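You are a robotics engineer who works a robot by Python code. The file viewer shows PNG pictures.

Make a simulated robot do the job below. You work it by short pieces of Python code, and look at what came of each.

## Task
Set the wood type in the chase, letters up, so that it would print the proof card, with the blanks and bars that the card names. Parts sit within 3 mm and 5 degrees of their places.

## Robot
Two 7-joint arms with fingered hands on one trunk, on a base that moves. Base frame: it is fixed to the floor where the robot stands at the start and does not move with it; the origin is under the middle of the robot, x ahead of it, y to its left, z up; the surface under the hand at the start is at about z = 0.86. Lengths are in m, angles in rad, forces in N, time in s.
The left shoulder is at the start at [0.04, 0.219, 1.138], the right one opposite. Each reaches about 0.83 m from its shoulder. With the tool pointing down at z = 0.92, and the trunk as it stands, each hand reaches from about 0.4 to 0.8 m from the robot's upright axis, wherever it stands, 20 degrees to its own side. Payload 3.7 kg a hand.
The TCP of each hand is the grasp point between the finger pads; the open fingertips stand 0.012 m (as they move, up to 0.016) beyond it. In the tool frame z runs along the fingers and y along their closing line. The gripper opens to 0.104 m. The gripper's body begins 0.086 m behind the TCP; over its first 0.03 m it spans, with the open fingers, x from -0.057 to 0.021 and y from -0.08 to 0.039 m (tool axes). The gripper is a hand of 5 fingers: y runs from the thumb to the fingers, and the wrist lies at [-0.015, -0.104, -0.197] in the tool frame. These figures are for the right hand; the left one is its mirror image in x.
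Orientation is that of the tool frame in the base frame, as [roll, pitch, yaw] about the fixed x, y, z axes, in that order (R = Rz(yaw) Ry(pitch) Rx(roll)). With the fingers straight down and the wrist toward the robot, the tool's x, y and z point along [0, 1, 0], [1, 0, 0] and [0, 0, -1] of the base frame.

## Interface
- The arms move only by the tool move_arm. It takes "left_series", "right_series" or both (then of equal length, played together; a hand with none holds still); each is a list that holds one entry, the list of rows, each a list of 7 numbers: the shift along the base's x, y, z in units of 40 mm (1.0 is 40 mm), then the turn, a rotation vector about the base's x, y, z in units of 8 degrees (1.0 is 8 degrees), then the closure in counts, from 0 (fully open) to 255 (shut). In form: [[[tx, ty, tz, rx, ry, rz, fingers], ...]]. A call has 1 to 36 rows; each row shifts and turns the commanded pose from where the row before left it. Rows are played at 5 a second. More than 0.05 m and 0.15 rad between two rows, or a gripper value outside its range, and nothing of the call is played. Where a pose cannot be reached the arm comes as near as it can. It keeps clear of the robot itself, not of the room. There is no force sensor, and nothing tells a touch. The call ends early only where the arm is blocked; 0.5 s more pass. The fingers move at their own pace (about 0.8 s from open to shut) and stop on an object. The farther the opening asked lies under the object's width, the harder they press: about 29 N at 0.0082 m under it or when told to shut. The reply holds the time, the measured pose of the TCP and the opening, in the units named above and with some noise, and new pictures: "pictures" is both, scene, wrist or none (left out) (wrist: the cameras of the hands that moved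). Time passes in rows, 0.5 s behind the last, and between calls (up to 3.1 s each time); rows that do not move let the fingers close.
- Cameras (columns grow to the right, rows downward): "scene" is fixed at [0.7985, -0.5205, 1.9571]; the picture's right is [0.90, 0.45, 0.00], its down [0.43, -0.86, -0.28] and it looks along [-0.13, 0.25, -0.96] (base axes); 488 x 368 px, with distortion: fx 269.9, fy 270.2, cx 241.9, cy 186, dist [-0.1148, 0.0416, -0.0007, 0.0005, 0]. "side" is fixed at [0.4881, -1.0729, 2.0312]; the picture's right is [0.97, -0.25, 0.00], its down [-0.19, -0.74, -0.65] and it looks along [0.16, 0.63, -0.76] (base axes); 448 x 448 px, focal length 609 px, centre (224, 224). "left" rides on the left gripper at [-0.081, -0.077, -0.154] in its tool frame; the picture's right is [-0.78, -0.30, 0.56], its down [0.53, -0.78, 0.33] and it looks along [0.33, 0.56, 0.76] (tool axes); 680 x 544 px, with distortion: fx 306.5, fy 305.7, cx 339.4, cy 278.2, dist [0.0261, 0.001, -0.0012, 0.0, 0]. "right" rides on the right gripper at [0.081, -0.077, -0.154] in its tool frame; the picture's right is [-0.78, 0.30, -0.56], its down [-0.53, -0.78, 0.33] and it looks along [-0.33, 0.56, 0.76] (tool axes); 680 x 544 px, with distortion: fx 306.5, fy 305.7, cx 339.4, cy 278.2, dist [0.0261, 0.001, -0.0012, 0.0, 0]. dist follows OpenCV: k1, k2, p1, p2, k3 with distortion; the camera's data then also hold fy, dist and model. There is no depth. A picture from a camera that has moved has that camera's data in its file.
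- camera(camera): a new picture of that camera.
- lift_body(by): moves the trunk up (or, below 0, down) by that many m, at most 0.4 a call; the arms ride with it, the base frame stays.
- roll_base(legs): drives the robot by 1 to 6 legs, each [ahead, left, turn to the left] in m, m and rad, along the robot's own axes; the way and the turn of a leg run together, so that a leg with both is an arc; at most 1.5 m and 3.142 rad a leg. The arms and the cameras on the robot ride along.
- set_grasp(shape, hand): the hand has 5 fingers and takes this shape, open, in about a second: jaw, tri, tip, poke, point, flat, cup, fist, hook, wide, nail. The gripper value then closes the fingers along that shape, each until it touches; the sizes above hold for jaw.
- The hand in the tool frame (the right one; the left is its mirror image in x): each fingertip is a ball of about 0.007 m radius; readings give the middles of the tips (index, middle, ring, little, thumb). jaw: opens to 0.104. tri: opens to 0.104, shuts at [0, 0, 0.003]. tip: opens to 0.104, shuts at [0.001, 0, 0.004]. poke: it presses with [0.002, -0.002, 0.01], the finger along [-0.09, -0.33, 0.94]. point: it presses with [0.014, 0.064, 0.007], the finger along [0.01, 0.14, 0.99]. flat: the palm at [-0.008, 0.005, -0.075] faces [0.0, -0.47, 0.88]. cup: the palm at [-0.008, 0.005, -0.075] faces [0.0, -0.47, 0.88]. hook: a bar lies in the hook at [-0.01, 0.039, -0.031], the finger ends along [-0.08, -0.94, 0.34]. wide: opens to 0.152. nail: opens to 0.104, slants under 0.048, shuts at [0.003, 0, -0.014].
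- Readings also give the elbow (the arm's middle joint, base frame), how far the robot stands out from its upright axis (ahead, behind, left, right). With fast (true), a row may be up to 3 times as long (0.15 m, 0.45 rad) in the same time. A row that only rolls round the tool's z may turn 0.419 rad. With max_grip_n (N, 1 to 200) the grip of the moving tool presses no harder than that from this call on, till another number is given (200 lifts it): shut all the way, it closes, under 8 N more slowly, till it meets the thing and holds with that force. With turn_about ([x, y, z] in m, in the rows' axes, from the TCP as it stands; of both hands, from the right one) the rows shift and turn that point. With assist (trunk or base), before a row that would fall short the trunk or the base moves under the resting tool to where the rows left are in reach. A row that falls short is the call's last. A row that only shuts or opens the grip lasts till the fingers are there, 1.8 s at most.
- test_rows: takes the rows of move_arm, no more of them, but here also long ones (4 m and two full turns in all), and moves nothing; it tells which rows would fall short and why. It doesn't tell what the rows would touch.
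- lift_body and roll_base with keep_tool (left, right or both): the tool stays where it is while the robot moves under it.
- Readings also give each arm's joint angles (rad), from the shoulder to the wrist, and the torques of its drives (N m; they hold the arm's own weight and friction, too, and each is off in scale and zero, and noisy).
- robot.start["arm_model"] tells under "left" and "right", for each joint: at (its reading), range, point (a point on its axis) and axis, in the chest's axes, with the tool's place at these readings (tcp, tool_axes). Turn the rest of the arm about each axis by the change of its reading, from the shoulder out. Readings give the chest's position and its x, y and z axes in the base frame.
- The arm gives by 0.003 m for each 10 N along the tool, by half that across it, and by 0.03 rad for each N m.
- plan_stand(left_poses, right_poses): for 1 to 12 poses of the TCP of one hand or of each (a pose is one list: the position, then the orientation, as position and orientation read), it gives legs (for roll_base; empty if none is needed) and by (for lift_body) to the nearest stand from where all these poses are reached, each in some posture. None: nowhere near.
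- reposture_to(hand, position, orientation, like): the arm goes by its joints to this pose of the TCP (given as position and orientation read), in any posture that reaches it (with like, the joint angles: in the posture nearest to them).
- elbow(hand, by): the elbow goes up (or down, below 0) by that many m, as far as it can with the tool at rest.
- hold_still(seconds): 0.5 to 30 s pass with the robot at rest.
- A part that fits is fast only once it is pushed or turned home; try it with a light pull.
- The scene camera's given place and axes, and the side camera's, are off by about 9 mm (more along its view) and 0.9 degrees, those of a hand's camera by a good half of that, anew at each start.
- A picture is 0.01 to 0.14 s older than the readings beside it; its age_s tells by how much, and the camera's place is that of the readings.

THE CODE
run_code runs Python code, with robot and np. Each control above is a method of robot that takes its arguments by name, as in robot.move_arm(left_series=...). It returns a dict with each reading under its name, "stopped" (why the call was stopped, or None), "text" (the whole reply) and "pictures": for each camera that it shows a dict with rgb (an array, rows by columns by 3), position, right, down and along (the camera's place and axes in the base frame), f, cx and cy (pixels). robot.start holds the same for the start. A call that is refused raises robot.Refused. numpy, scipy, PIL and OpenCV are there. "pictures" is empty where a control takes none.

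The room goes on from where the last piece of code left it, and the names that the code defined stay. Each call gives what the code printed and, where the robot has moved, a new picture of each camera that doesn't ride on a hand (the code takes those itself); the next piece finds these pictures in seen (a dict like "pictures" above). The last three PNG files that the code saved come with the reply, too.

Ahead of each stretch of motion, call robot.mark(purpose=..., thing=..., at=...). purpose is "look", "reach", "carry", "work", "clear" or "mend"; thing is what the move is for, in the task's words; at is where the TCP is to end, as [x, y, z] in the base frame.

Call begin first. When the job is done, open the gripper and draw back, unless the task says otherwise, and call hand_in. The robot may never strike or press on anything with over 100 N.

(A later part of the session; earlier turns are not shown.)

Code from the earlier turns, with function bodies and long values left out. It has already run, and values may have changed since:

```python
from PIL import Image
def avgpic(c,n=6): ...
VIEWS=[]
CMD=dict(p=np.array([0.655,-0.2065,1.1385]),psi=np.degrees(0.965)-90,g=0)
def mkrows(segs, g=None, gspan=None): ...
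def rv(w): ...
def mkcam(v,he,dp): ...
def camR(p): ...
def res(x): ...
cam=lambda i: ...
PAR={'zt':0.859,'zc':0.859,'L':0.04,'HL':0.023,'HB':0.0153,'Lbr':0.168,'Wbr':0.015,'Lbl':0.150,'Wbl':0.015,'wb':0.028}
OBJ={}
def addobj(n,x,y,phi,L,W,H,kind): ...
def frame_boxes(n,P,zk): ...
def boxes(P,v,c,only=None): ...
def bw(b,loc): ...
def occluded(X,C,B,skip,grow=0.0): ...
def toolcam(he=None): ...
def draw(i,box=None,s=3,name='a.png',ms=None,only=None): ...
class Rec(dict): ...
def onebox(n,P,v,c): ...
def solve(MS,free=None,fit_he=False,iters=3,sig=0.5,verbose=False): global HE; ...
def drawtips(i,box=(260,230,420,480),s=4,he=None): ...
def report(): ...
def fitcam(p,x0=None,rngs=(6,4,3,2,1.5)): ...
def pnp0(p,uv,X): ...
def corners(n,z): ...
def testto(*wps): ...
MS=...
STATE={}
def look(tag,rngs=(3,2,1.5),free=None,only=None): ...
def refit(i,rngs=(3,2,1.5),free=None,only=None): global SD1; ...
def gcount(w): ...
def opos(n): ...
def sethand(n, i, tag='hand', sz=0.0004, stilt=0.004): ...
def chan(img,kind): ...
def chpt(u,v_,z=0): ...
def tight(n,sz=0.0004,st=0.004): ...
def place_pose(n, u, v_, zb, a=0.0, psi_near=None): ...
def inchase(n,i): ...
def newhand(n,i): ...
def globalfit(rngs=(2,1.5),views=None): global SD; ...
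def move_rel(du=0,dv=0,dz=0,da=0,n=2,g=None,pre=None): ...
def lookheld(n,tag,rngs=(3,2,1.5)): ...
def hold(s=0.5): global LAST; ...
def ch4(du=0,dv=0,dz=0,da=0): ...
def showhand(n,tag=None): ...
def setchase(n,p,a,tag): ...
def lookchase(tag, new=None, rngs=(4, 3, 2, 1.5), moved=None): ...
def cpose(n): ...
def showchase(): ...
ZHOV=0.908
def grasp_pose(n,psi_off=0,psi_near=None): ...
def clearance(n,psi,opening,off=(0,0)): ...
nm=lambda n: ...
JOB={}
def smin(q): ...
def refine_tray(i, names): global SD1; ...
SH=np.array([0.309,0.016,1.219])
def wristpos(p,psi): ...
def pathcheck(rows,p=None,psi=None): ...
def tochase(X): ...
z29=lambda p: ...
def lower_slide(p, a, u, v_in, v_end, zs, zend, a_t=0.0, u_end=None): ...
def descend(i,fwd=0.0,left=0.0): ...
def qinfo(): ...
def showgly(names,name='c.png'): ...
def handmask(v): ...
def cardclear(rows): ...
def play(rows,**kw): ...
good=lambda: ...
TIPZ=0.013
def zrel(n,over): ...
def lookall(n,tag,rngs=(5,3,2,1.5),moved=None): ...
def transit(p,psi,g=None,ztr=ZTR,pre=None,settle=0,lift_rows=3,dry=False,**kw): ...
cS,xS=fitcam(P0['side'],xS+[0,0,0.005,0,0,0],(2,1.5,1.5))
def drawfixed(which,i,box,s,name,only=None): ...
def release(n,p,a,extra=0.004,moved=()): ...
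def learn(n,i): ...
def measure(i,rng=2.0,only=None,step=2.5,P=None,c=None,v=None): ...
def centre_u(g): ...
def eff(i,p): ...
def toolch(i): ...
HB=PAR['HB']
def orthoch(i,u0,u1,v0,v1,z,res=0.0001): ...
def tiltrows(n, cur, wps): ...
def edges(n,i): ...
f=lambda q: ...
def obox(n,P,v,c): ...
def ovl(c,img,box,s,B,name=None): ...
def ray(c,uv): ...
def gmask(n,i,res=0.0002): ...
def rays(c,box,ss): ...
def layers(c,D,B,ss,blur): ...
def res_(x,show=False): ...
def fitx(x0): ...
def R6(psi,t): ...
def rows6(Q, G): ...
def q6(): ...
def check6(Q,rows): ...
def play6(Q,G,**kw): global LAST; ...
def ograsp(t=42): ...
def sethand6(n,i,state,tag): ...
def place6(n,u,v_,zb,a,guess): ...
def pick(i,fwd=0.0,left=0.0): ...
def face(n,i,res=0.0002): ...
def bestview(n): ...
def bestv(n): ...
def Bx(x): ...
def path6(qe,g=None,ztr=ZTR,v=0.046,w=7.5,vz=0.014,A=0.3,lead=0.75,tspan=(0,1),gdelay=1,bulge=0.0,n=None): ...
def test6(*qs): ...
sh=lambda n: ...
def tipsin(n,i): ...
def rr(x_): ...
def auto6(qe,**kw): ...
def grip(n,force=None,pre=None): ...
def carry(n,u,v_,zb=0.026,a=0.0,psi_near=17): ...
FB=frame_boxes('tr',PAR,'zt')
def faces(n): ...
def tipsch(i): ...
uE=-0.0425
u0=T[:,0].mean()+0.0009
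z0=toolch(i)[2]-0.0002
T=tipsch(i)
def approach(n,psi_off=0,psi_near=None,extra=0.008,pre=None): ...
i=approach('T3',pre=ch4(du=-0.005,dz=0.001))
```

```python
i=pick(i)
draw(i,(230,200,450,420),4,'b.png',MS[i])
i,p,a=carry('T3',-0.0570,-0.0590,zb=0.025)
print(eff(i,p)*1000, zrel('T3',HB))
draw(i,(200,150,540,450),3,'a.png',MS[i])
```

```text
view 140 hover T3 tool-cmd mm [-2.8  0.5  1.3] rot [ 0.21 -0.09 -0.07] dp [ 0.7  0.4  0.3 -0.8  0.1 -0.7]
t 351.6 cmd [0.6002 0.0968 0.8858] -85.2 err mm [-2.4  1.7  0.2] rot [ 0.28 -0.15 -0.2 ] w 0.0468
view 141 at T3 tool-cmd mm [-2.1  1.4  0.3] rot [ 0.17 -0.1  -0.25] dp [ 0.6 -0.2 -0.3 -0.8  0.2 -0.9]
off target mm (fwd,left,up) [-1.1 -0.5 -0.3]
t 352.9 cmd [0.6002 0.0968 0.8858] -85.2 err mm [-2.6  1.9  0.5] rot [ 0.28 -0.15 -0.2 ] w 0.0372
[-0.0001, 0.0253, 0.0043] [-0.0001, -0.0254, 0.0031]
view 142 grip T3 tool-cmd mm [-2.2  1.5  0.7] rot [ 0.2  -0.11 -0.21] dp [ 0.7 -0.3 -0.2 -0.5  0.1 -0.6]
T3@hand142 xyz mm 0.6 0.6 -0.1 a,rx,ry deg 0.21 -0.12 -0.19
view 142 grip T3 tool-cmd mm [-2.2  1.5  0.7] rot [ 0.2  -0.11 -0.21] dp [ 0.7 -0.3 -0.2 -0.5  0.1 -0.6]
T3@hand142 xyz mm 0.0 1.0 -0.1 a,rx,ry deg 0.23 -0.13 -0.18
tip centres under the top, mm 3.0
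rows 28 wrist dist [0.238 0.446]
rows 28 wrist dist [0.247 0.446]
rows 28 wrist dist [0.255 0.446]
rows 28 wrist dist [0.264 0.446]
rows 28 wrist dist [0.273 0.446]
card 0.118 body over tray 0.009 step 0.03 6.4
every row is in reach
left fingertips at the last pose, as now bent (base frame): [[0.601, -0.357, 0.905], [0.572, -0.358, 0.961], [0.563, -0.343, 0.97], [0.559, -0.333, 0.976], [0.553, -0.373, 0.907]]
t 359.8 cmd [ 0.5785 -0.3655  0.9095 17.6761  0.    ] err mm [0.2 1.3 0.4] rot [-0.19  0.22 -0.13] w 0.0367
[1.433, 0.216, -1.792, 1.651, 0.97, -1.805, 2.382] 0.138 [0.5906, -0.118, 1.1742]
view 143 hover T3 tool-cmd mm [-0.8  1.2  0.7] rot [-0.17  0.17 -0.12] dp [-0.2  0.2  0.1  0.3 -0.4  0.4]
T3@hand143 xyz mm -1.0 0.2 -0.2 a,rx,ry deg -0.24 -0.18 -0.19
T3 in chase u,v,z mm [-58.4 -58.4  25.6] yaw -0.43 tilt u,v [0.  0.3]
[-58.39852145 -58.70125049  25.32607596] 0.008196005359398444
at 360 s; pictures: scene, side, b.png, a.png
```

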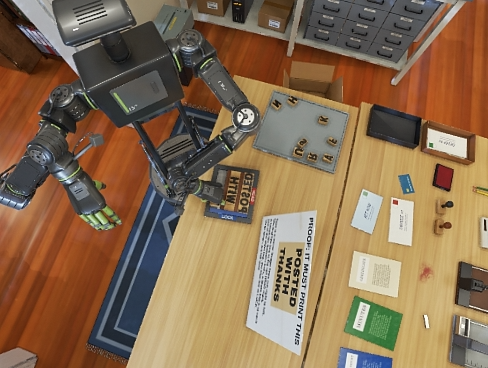

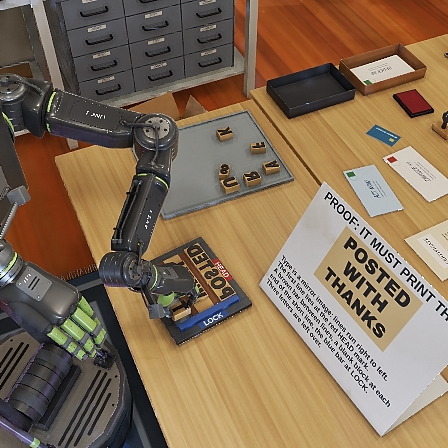

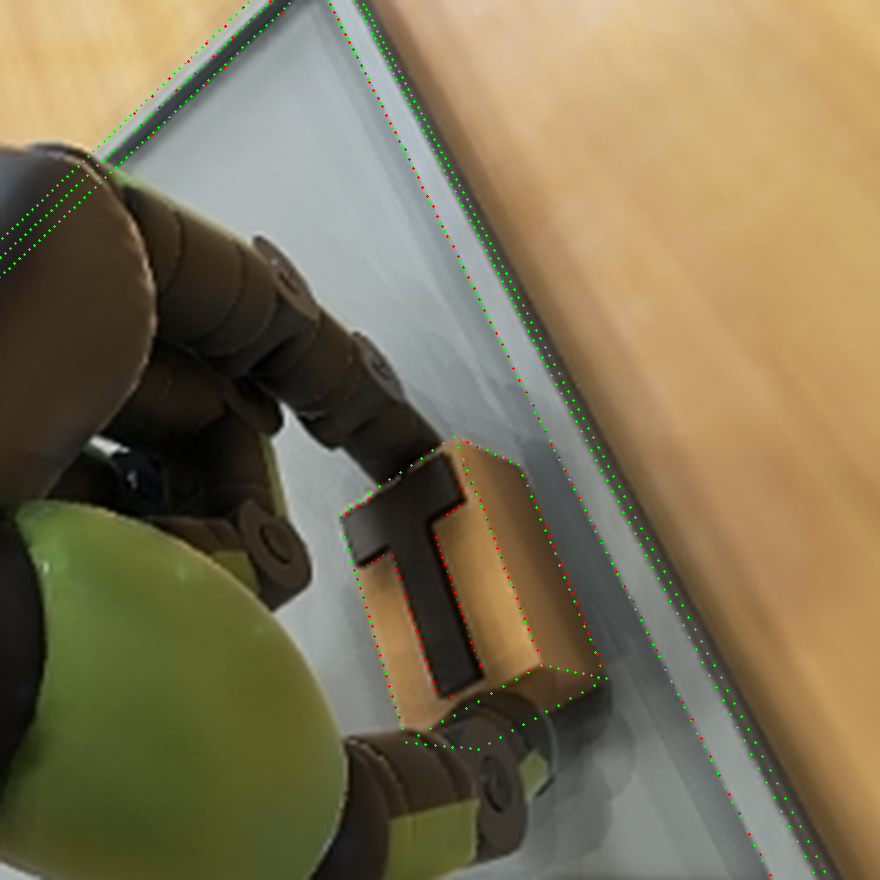

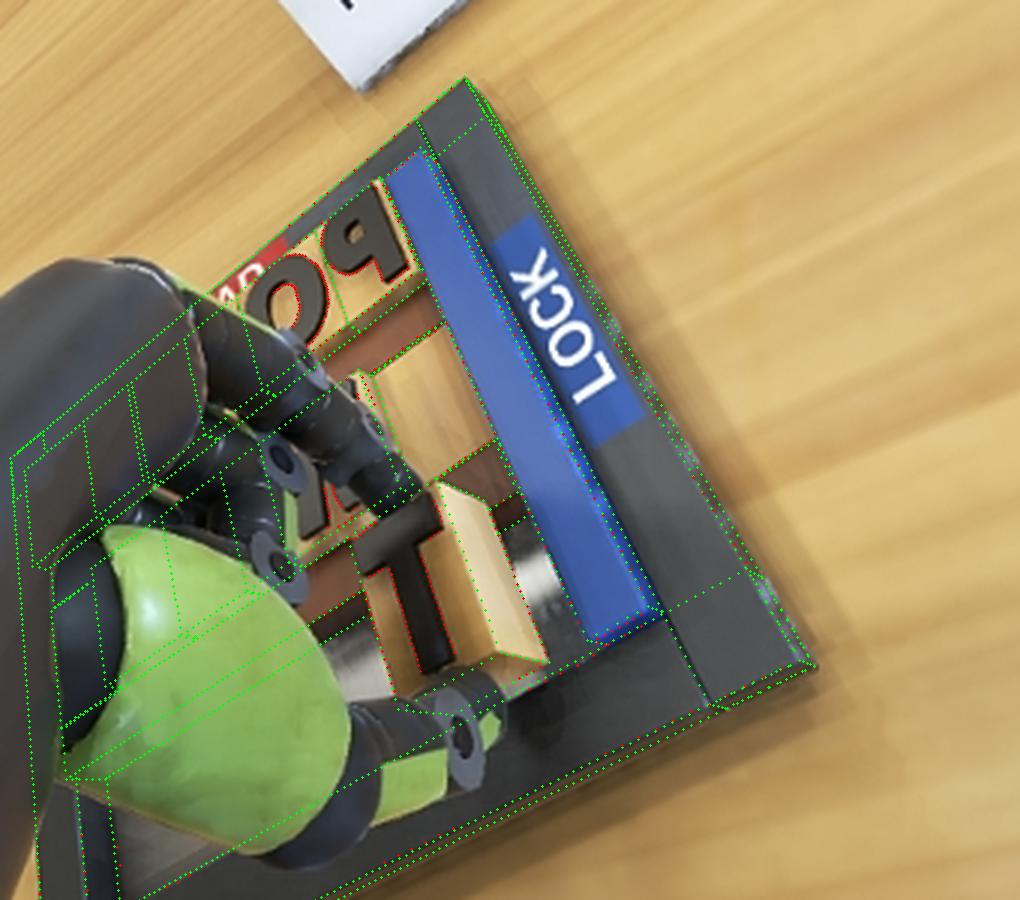

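```python
def stage(n,i,p,a,u,v_,z=0.0128,moved=('br2',)):
    pe=eff(i,p)
    play(mkrows([(ch4(u-pe[0],v_-pe[1],0,-a*0.7),0,2),(ch4(dz=z-pe[2]),0,3)]))
    i,p,a=lookall(n,'mouth '+n,rngs=(3,2,1.5),moved=list(moved)); edges(n,i); return i,p,a
def showchase(names=None):
    for n,w in STATE.items():
        if w and w.startswith('c') and (n in names if names else SD1.get(n+'@'+w+'.x',0)>0):
            k=n+'@'+w; u,v_,a=cpose(n); print('  %-4s u %.1f v %.1f a %.1f  sd %.2f %.2f %.1f'%(n,u*1000,v_*1000,a,SD1.get(k+'.x',0)*1000,SD1.get(k+'.y',0)*1000,np.degrees(SD1.get(k+'.a',0))))
i,p,a=stage('T3',i,p,a,-0.0572,-0.0610,moved=('blue','b1','P','O','W'))
draw(i,(260,250,440,410),5,'a.png',MS[i])
```

```text
t 360.7 cmd [ 0.5804 -0.3673  0.897 ] 18.0 err mm [-0.8  0.3  1.2] rot [-0.03  0.09  0.26] w 0.0367
view 144 mouth T3 tool-cmd mm [-1.1  0.9  1. ] rot [-0.03  0.14  0.2 ] dp [-0.5 -0.8 -0.1  0.3  0.4 -0.3]
T3@hand144 xyz mm -1.1 0.1 -0.1 a,rx,ry deg -0.08 -0.16 -0.19
  blue u -1.0 v -86.1 a -89.8  sd 0.28 0.18 0.1
  b1   u 0.7 v -62.4 a 0.5  sd 0.60 5.00 4.1
  W    u 0.7 v -29.4 a -0.5  sd 0.83 1.71 5.1
  O    u 56.6 v -33.2 a 179.6  sd 0.37 0.25 2.1
  P    u 56.5 v -64.4 a -0.3  sd 0.31 0.26 1.0
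T3 in chase u,v,z mm [-57.8 -60.9  13.5] yaw 0.35 tilt u,v [-0.   0.1]
right [array([-37.8, -73.6,  13.5]), array([-77.6, -73.9,  13.5])]
left [array([-37.9, -47.9,  13.4]), array([-77.8, -48.2,  13.4])]
at 361 s; pictures: scene, side, a.png
```

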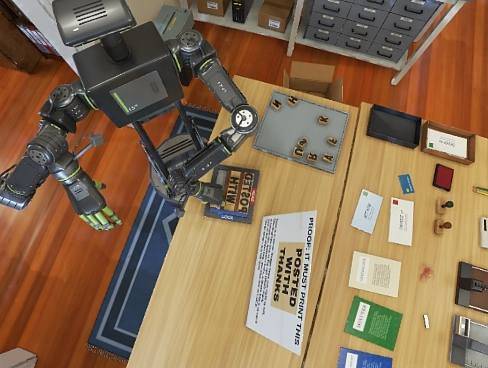

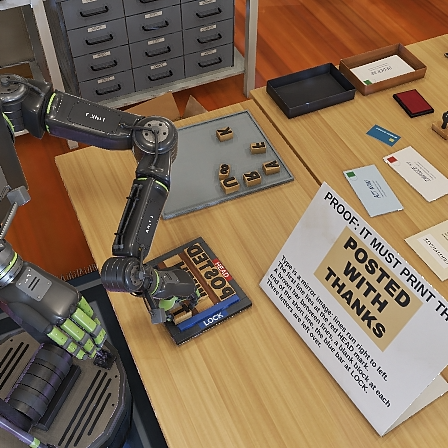

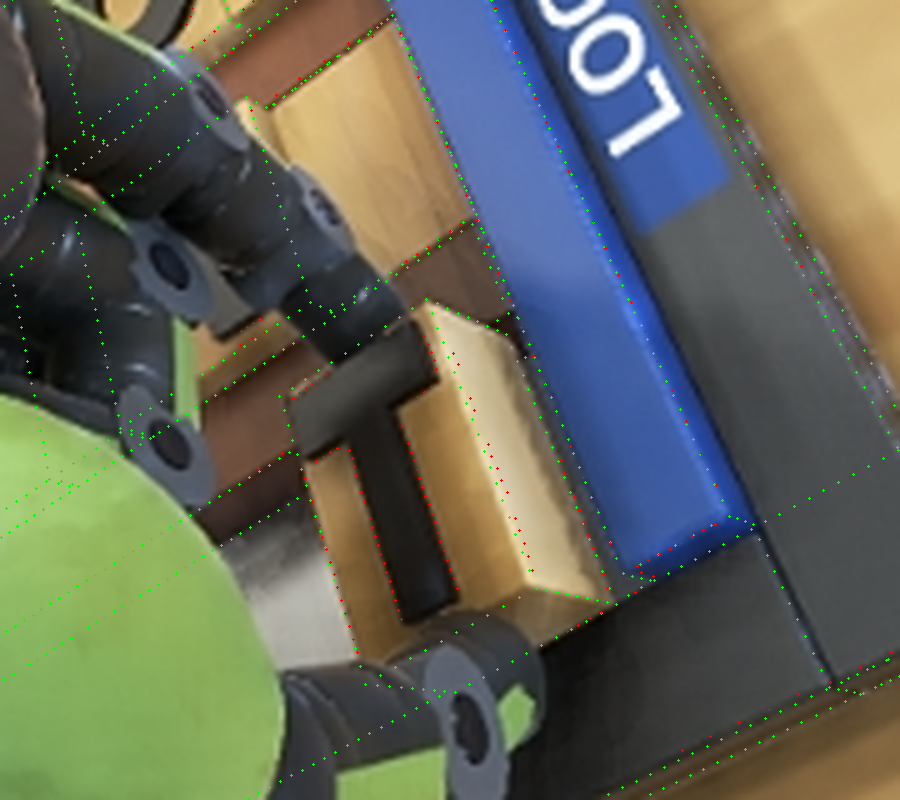

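```python
def enter(n,p,a,v_end,u_t=-0.0555,back=0.0003):
    zr=zrel(n,HB)+0.0002; dz0=min(0,0.0126-p[2]); ns=max(2,int(np.ceil(abs(v_end-p[1])/0.003)))
    segs=[(ch4(dz=dz0),0,1),(ch4(du=u_t-p[0],da=-0.5*a),0,2),(ch4(dz=zr-p[2]-dz0),2,2),(ch4(du=-back,dv=v_end-p[1]),3,ns)]
    play(mkrows(segs))
enter('T3',p,a,-0.0648)
i,p,a=lookall('T3','down T3',rngs=(3,2,1.5),moved=['blue']); edges('T3',i); print(toolch(i)[2]-TIPZ)
draw(i,(260,250,440,410),5,'a.png',MS[i])
```

```text
t 362.0 cmd [ 0.5834 -0.3704  0.892 ] 17.8 err mm [-0.9  1.6 -1.4] rot [ 0.1   0.07 -0.08] w 0.0366
view 145 down T3 tool-cmd mm [-1.4  1.6 -0.8] rot [ 0.09  0.14 -0.15] dp [-0.6 -0.3  0.2  0.6  0.4 -0.9]
T3@hand145 xyz mm -1.8 0.3 -0.1 a,rx,ry deg -0.34 -0.10 -0.19
  blue u -1.4 v -86.1 a -89.9  sd 0.25 0.14 0.1
T3 in chase u,v,z mm [-56.5 -63.9   6.7] yaw -0.43 tilt u,v [-0.1 -0. ]
right [array([-36.7, -76.9,   6.7]), array([-76.5, -76.6,   6.7])]
left [array([-36.5, -51.2,   6.7]), array([-76.3, -50.9,   6.7])]
0.013593262461084067
at 362 s; pictures: scene, side, a.png
```

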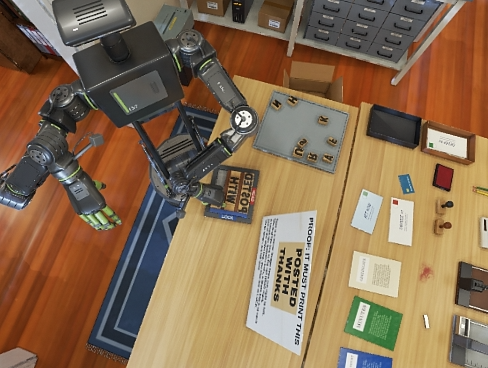

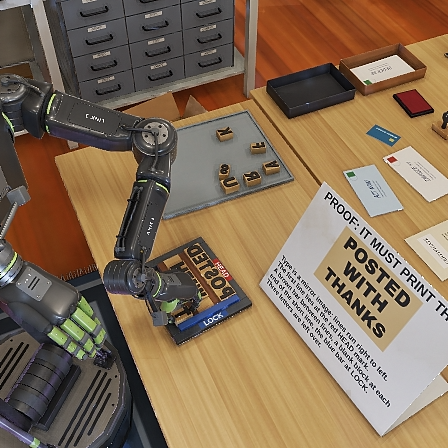

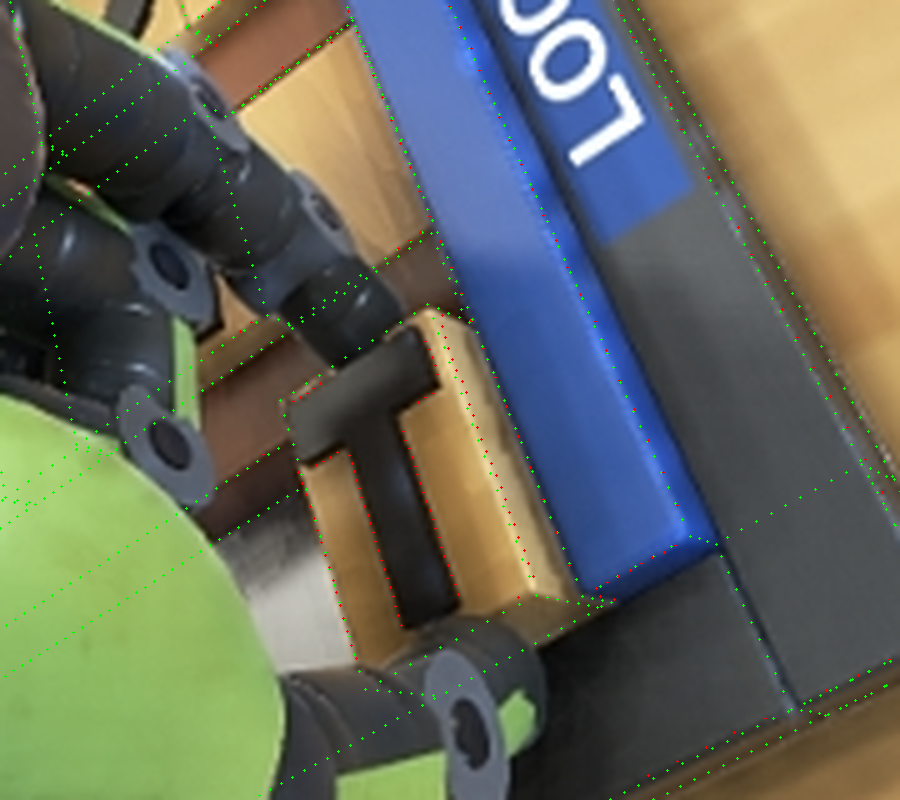

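```python
i=release('T3',p,a,extra=0.003,moved=['blue'])
draw(i,(260,250,440,410),5,'b.png',MS[i])
u,v_,a_=cpose('T3'); assert abs(v_+0.064)<0.002 and abs(a_)<3 and abs(u+0.056)<0.0015
i=approach('H2')
draw(i,(170,130,510,430),3,'a.png',MS[i])
```

```text
t 362.7 cmd [ 0.5834 -0.3704  0.892 ] 17.8 err mm [-0.6  1.2 -1.5] rot [ 0.1   0.07 -0.08] w 0.0404
view 146 rel T3 tool-cmd mm [-1.   1.2 -0.9] rot [ 0.05  0.1  -0.17] dp [-0.4 -0.3  0.2  0.5  0.3 -1. ]
  blue u -1.2 v -86.1 a -89.8  sd 0.25 0.14 0.1
  T3   u -55.8 v -63.6 a -0.3  sd 0.22 0.16 0.5
finger clearance (index, thumb): ['N 67.3', 'N 42.3']
rows 23 wrist dist [0.236 0.457]
rows 23 wrist dist [0.245 0.457]
rows 23 wrist dist [0.254 0.457]
rows 23 wrist dist [0.263 0.457]
rows 23 wrist dist [0.272 0.457]
card 0.118 body over tray 0.015 step 0.044 2.1
every row is in reach
left fingertips at the last pose, as now bent (base frame): [[0.681, 0.215, 0.904], [0.655, 0.229, 0.966], [0.656, 0.247, 0.974], [0.658, 0.258, 0.979], [0.628, 0.227, 0.905]]
t 368.5 cmd [  0.6567   0.2203   0.908  -11.8297   0.    ] err mm [-2.   2.1 -1.8] rot [-0.05  0.34 -0.08] w 0.0482
[1.276, 2.208, -1.897, 1.997, 1.201, -0.367, 0.424] 0.042 [0.3215, 0.3309, 1.2611]
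view 147 hover H2 tool-cmd mm [-2.1  1.3 -1.2] rot [-0.1   0.34 -0.15] dp [-0.1 -0.5 -0.1 -0.6 -0.  -1.2]
at 368 s; pictures: scene, side, b.png, a.png
```

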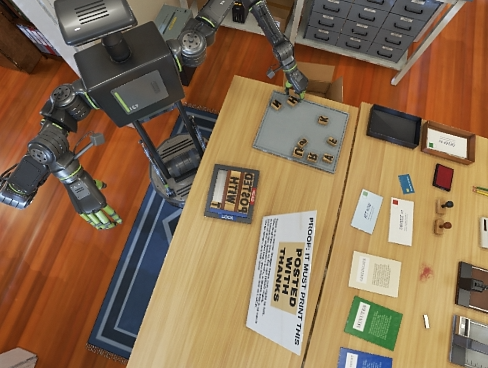

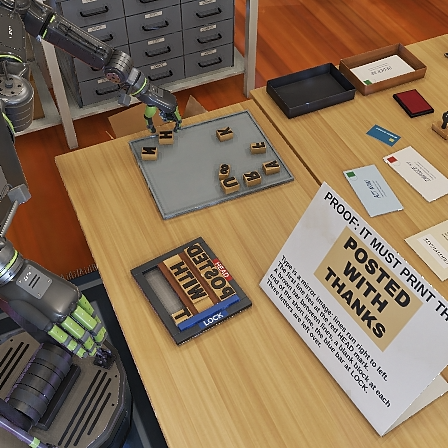

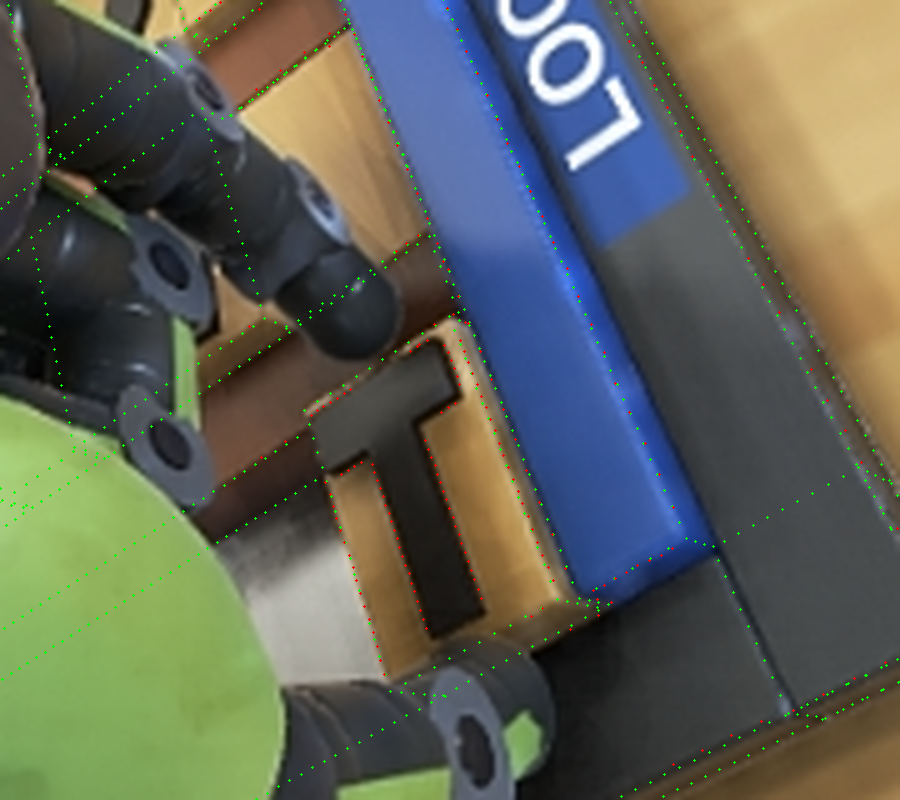

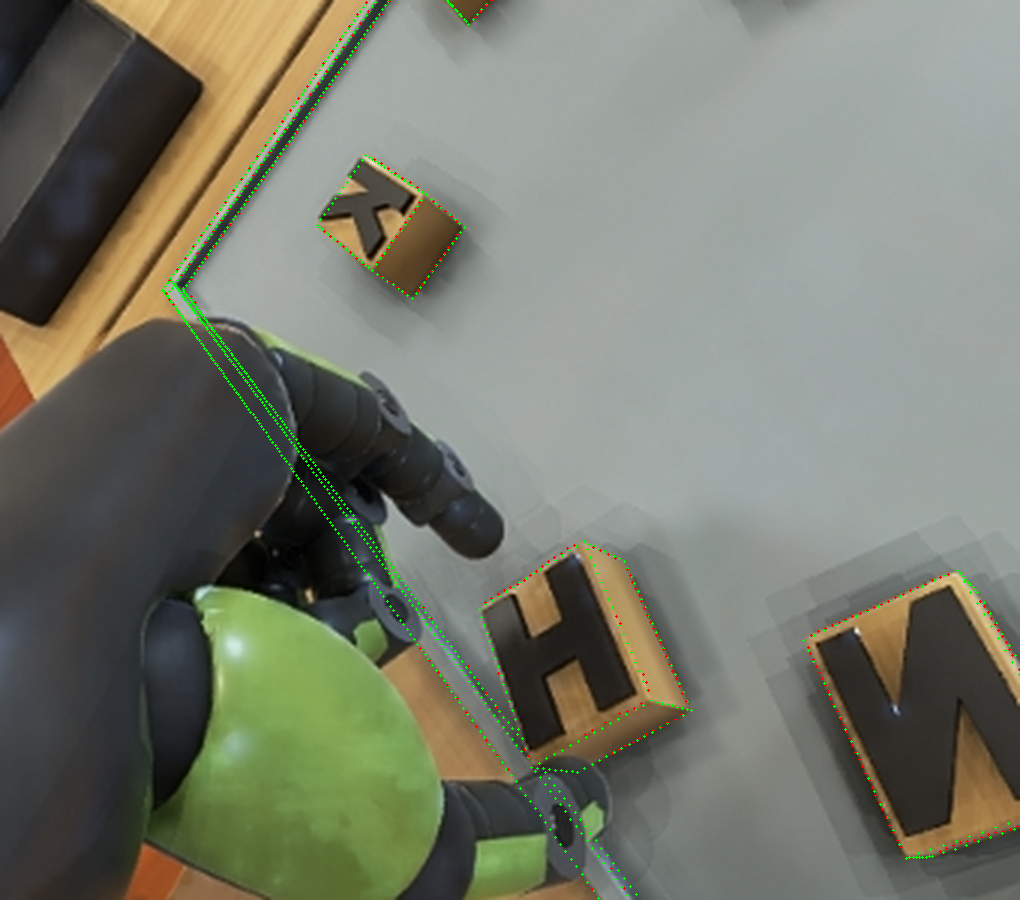

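```python
i=pick(i); qinfo()
draw(i,(230,200,450,420),4,'b.png',MS[i])
i,p,a=carry('H2',-0.0570,-0.0290,zb=0.025)
print(eff(i,p)*1000, zrel('H2',HB))
draw(i,(200,150,540,450),3,'a.png',MS[i])
```

```text
view 147 hover H2 tool-cmd mm [-2.1  1.3 -1.2] rot [-0.1   0.34 -0.15] dp [-0.1 -0.5 -0.1 -0.6 -0.  -1.2]
t 369.6 cmd [0.6583 0.2194 0.887 ] -11.7 err mm [ 0.   0.  -0.4] rot [-0.05  0.34 -0.21] w 0.0482
view 148 at H2 tool-cmd mm [-0.7 -0.8 -0. ] rot [-0.1   0.34 -0.29] dp [-0.7 -0.5  0.1 -0.9 -0.7 -0.5]
off target mm (fwd,left,up) [ 1.1 -1.5  0.6]
t 370.9 cmd [0.6583 0.2194 0.887 ] -11.7 err mm [ 0.   0.  -0.4] rot [-0.05  0.34 -0.21] w 0.0374
[0.0, 0.025, 0.004] [-0.0007, -0.0256, 0.003]
view 149 grip H2 tool-cmd mm [-0.7 -0.8 -0. ] rot [-0.09  0.36 -0.28] dp [-0.7 -0.6  0.2 -0.7 -0.4 -0.4]
H2@hand149 xyz mm -1.7 1.5 -0.6 a,rx,ry deg 0.28 0.16 -0.33
view 149 grip H2 tool-cmd mm [-0.7 -0.8 -0. ] rot [-0.09  0.36 -0.28] dp [-0.7 -0.6  0.2 -0.7 -0.4 -0.4]
H2@hand149 xyz mm 0.7 1.8 -0.5 a,rx,ry deg 0.12 0.23 -0.32
tip centres under the top, mm 2.5
[1.335, 2.169, -1.979, 1.967, 1.1, -0.353, 0.499] 0.044 [0.3302, 0.3308, 1.2489]
rows 32 wrist dist [0.231 0.418]
rows 32 wrist dist [0.24  0.418]
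rows 32 wrist dist [0.249 0.418]
rows 32 wrist dist [0.257 0.418]
rows 32 wrist dist [0.266 0.418]
rows 32 wrist dist [0.275 0.418]
card 0.133 body over tray 0.01 step 0.031 1.6
every row is in reach
left fingertips at the last pose, as now bent (base frame): [[0.591, -0.33, 0.905], [0.562, -0.331, 0.962], [0.553, -0.316, 0.969], [0.549, -0.306, 0.975], [0.544, -0.346, 0.906]]
t 378.5 cmd [ 0.569  -0.338   0.9099 17.7093  0.    ] err mm [-0.4 -0.8  0.2] rot [-0.06  0.2  -0.11] w 0.037
[1.51, 0.258, -1.876, 1.777, 1.047, -1.78, 2.482] 0.144 [0.5989, -0.1076, 1.1918]
view 150 hover H2 tool-cmd mm [-1.5 -0.4  0.3] rot [-0.01  0.25 -0.04] dp [-0.7 -0.3 -0.2  0.6  0.3  0.7]
H2@hand150 xyz mm 0.4 1.6 -0.5 a,rx,ry deg 0.30 0.18 -0.31
H2 in chase u,v,z mm [-58.8 -29.2  25.3] yaw 0.22 tilt u,v [-0.1 -0.2]
[-58.20616523 -28.75892182  25.25909862] 0.007861691221819496
at 379 s; pictures: scene, side, b.png, a.png
```

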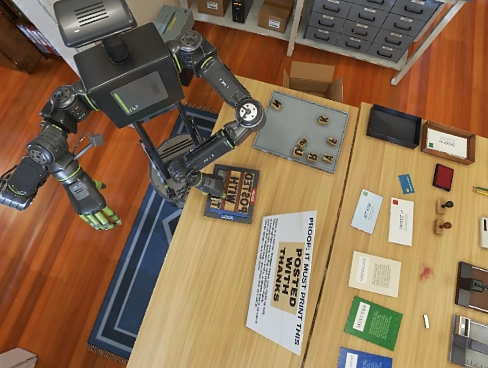

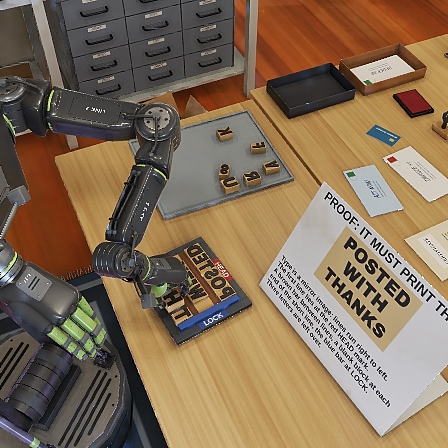

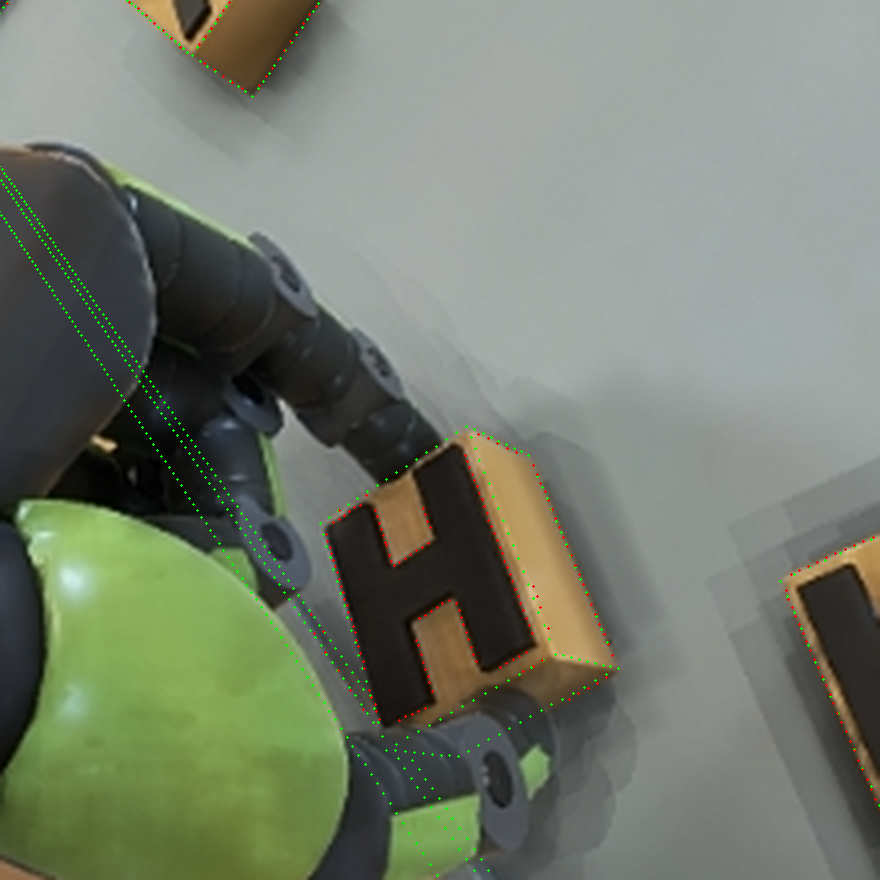

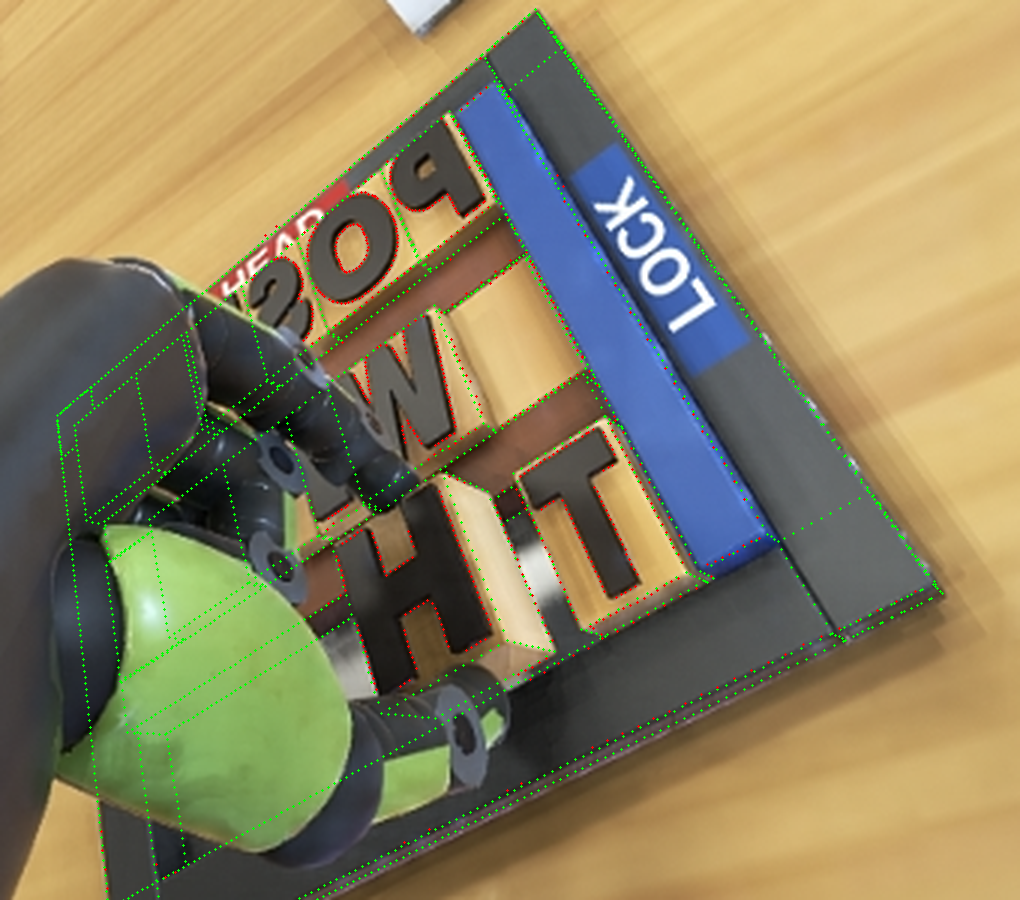

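```python
i,p,a=stage('H2',i,p,a,-0.0572,-0.0312,moved=('T3',))
assert 0.0115<p[2]<0.0150 and -0.0595<p[0]<-0.0558
enter('H2',p,a,-0.0360,u_t=-0.0556)
i,p,a=lookall('H2','down H2',rngs=(3,2,1.5),moved=['T3']); edges('H2',i); print(toolch(i)[2]-TIPZ)
draw(i,(260,250,460,410),5,'a.png',MS[i])
```

```text
t 379.5 cmd [ 0.5707 -0.3401  0.8974] 17.6 err mm [0.5 0.4 0.5] rot [-0.06  0.2   0.05] w 0.037
view 151 mouth H2 tool-cmd mm [-1.   0.1  0.1] rot [0.02 0.2  0.14] dp [-0.6 -0.   0.5  1.8  0.1  0.9]
H2@hand151 xyz mm 0.4 1.6 -0.5 a,rx,ry deg 0.31 0.20 -0.31
  T3   u -55.9 v -63.7 a -0.1  sd 0.15 0.12 0.5
H2 in chase u,v,z mm [-57.2 -31.2  12.6] yaw 0.25 tilt u,v [-0.1 -0.3]
right [array([-37.2, -47.2,  12.6]), array([-77. , -47.4,  12.5])]
left [array([-37.3, -15. ,  12.7]), array([-77.2, -15.2,  12.7])]
t 380.8 cmd [ 0.5734 -0.3443  0.8929] 17.4 err mm [ 0.3  0.5 -0.9] rot [0.05 0.23 0.18] w 0.037
view 152 down H2 tool-cmd mm [-0.6  0.  -0.9] rot [0.09 0.26 0.25] dp [-0.8 -0.2  0.2  1.1  0.1  0.6]
H2@hand152 xyz mm 0.6 2.0 -0.5 a,rx,ry deg -0.23 0.21 -0.31
  T3   u -56.0 v -65.0 a 0.1  sd 0.15 0.13 0.5
H2 in chase u,v,z mm [-55.5 -35.8   7. ] yaw -0.3 tilt u,v [-0.1 -0.4]
right [array([-35.6, -52. ,   6.9]), array([-75.5, -51.8,   6.9])]
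left [array([-35.5, -19.8,   7.1]), array([-75.3, -19.6,   7.1])]
0.01433833592656676
at 381 s; pictures: scene, side, a.png
```

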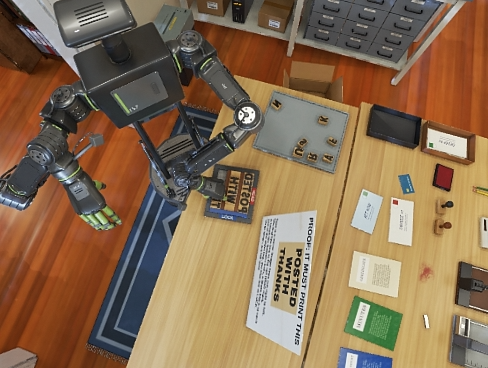

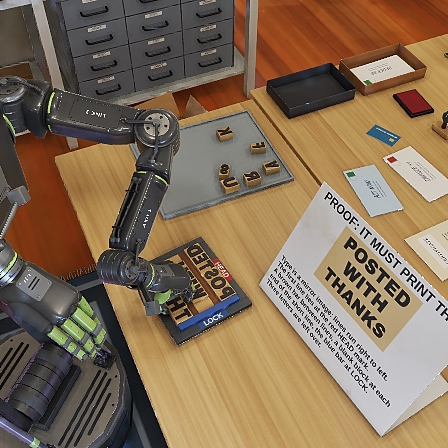

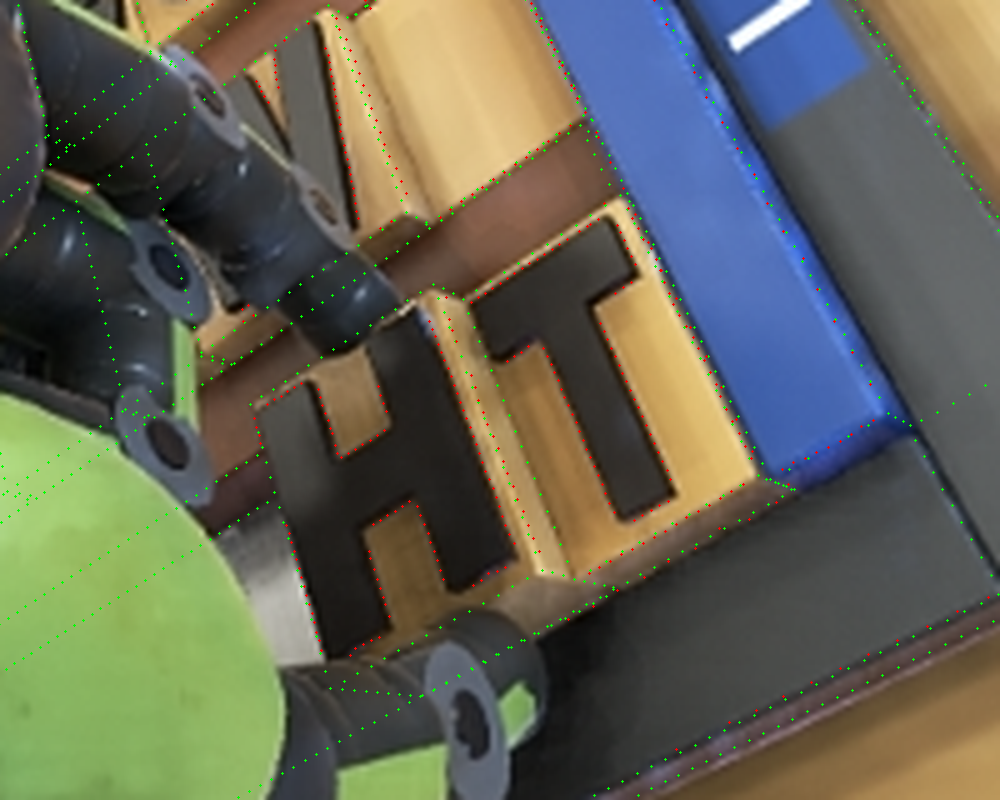

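```python
i=release('H2',p,a,extra=0.003,moved=['T3'])
draw(i,(260,250,460,410),5,'a.png',MS[i])
for n,po,pn in(('A',180,5),('A',270,94),('N',0,None),('N',180,-195),('K',0,None),('S2',0,None),('S2',180,69)):
    p,psi=grasp_pose(n,po,pn); w=PAR[OBJ[n]['L' if po%180==0 else 'W']]
    print(n,p.round(3),round(psi,1),'wrist',np.linalg.norm(wristpos(p,psi)-SH).round(3),end=' '); clearance(n,psi,w+0.008)
    f_=np.array([np.cos(np.radians(psi)),np.sin(np.radians(psi)),0])
    print('   rim',[min(round(float(np.linalg.norm(np.maximum(np.abs(b[1].T@(p+s_*f_*(w/2+0.0115)-[0,0,0.006]-b[0])-[0,0,b[2][2]/2])-b[2]/2,0))-0.007)*1000,1) for b in FB.values()) for s_ in(1,-1)])
```

```text
t 381.9 cmd [ 0.5734 -0.3443  0.8929] 17.4 err mm [-0.8  0.7 -0.7] rot [-0.06  0.2   0.18] w 0.0414
view 153 rel H2 tool-cmd mm [-0.8 -0.8 -0.9] rot [-0.01  0.24  0.25] dp [-0.3 -0.7  0.1  1.2  0.1  0.6]
  T3   u -55.9 v -64.9 a 0.0  sd 0.14 0.14 0.6
  H2   u -56.3 v -35.4 a -0.1  sd 0.15 0.14 0.5
A [0.909 0.031 0.886] 4.8 wrist 0.514 finger clearance (index, thumb): ['F 64.8', 'R 7.4']
   rim [4.6, 42.9]
A [0.909 0.032 0.886] 94.8 wrist 0.615 finger clearance (index, thumb): ['F 38.8', 'R 36.4']
   rim [31.2, 17.5]
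N [0.6   0.167 0.886] -15.7 wrist 0.306 finger clearance (index, thumb): ['S2 166.4', 'K 223.9']
   rim [55.7, 3.6]
N [0.599 0.167 0.886] -195.7 wrist 0.423 finger clearance (index, thumb): ['K 223.9', 'S2 166.4']
   rim [3.2, 54.6]
K [0.821 0.194 0.886] 10.0 wrist 0.463 finger clearance (index, thumb): ['F 70.5', 'F 100.7']
   rim [64.8, 71.9]
S2 [0.782 0.045 0.886] -111.0 wrist 0.555 finger clearance (index, thumb): ['U -0.1', 'U 53.7']
   rim [45.6, 100.1]
S2 [0.782 0.046 0.886] 69.0 wrist 0.448 finger clearance (index, thumb): ['U 53.7', 'U -0.1']
   rim [101.1, 46.6]
at 382 s; pictures: scene, side, a.png
```

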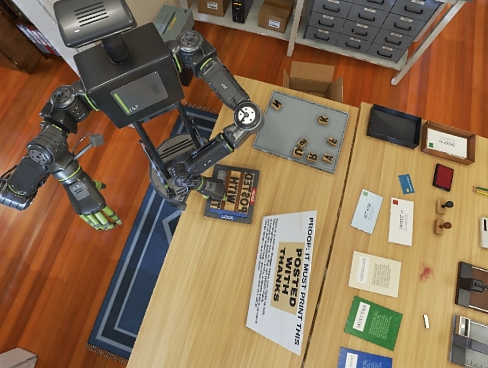

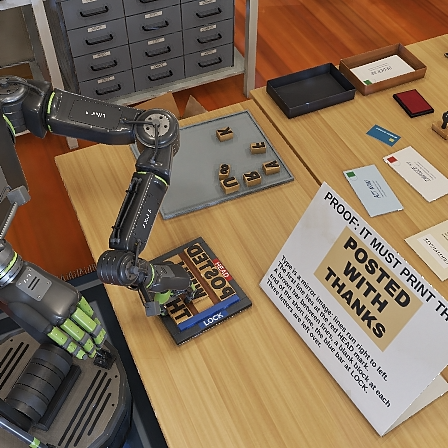

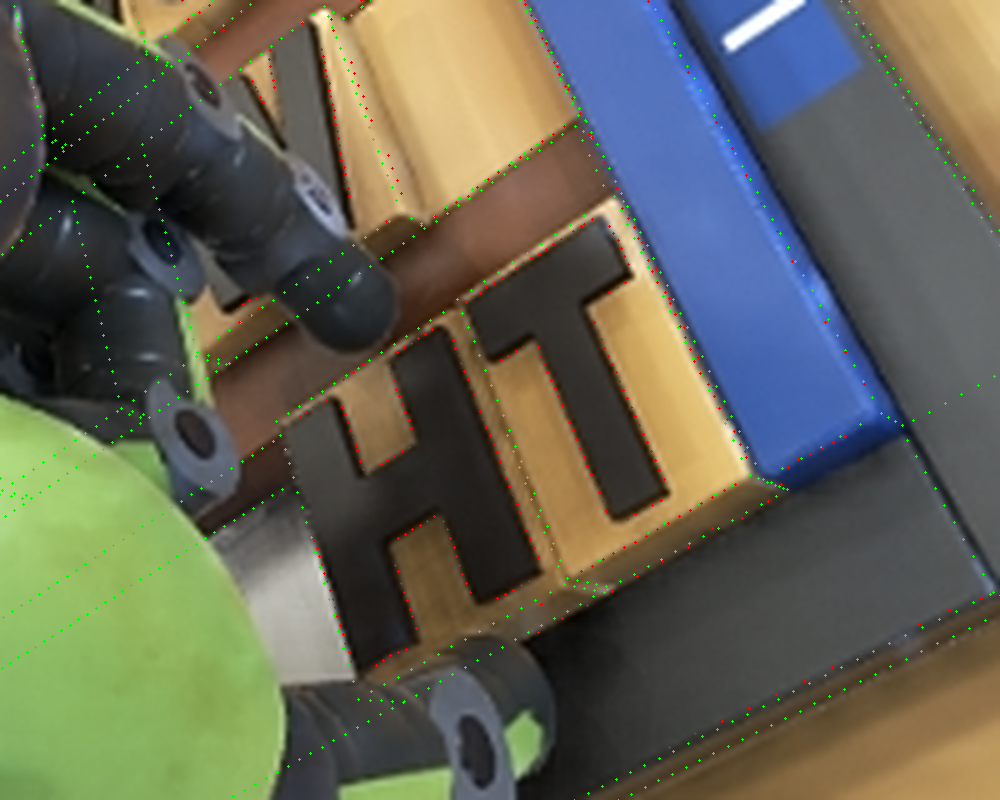

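```python
c=cam(147); 
def tool_pt(uv,x):
    d=c['tR'].T@ray(c,np.array(uv,float)); o=c['tR'].T@(c['position']-c['tp']); return o+d*(x-o[0])/d[0]
F3=lambda px,py:((px+0.5)/3-0.5+170,(py+0.5)/3-0.5+130)
for nme,uv,x_ in(('thumb IP disc',F3(563,825),-0.009),('thumb tip',F3(572,797),0),('thumb prox',F3(470,830),0),('thumb MP',F3(400,830),0),('index tip',F3(475,528),0),('index DIP',F3(457,470),-0.008),('index PIP',F3(390,405),-0.009)):
    print(nme,(tool_pt(uv,x_)*1000).round(1))
draw(147,(260,230,400,440),6,'a.png',only=[])
```

```text
thumb IP disc [ -9.  -41.1 -17.3]
thumb tip [  0.  -31.8   5.4]
thumb prox [  0.  -38.5 -30.4]
thumb MP [  0.  -38.6 -47.4]
index tip [ 0.  30.8  3.5]
index DIP [ -8.   37.  -10.3]
index PIP [ -9.   45.6 -30.4]
at 382 s; pictures: a.png
```

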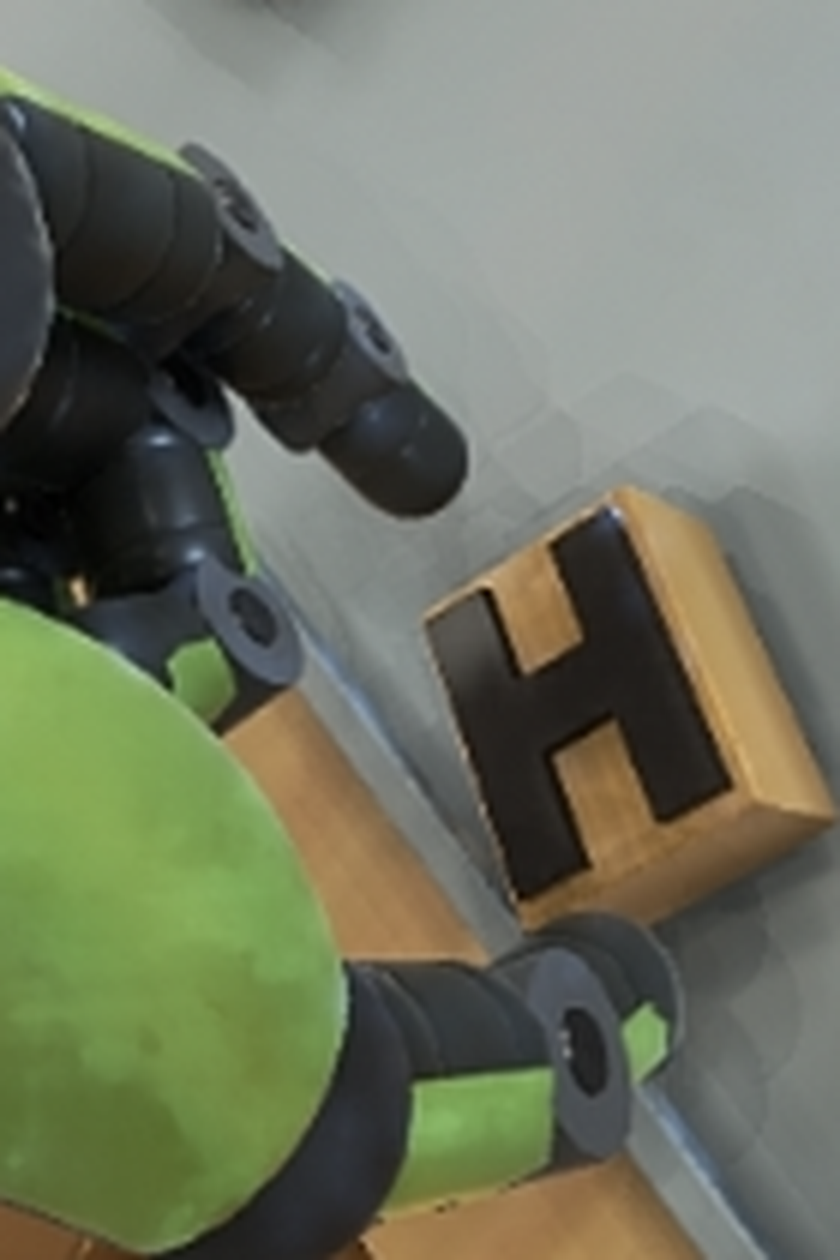

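```python
i=approach('A',psi_off=180,psi_near=5,extra=0.007)
draw(i,(170,130,510,430),3,'a.png',MS[i])
```

```text
finger clearance (index, thumb): ['F 64.7', 'R 7.9']
rows 20 wrist dist [0.378 0.509]
card 0.102 body over tray 0.016 step 0.042 1.1
every row is in reach
left fingertips at the last pose, as now bent (base frame): [[0.936, 0.033, 0.903], [0.903, 0.038, 0.96], [0.899, 0.055, 0.967], [0.898, 0.067, 0.975], [0.88, 0.028, 0.905]]
t 386.8 cmd [0.9094 0.031  0.908  4.7677 0.    ] err mm [-3.1 -0.9 -0.2] rot [-0.36  0.18  0.23] w 0.0463
[1.618, 1.241, -2.035, 1.333, 1.061, -0.77, 1.133] 0.075 [0.5734, 0.1914, 1.2157]
view 154 hover A tool-cmd mm [-2.7 -0.6 -0. ] rot [-0.3   0.2   0.29] dp [ 0.5  0.5 -0.3  1.2  0.1  0.8]
at 387 s; pictures: scene, side, a.png
```

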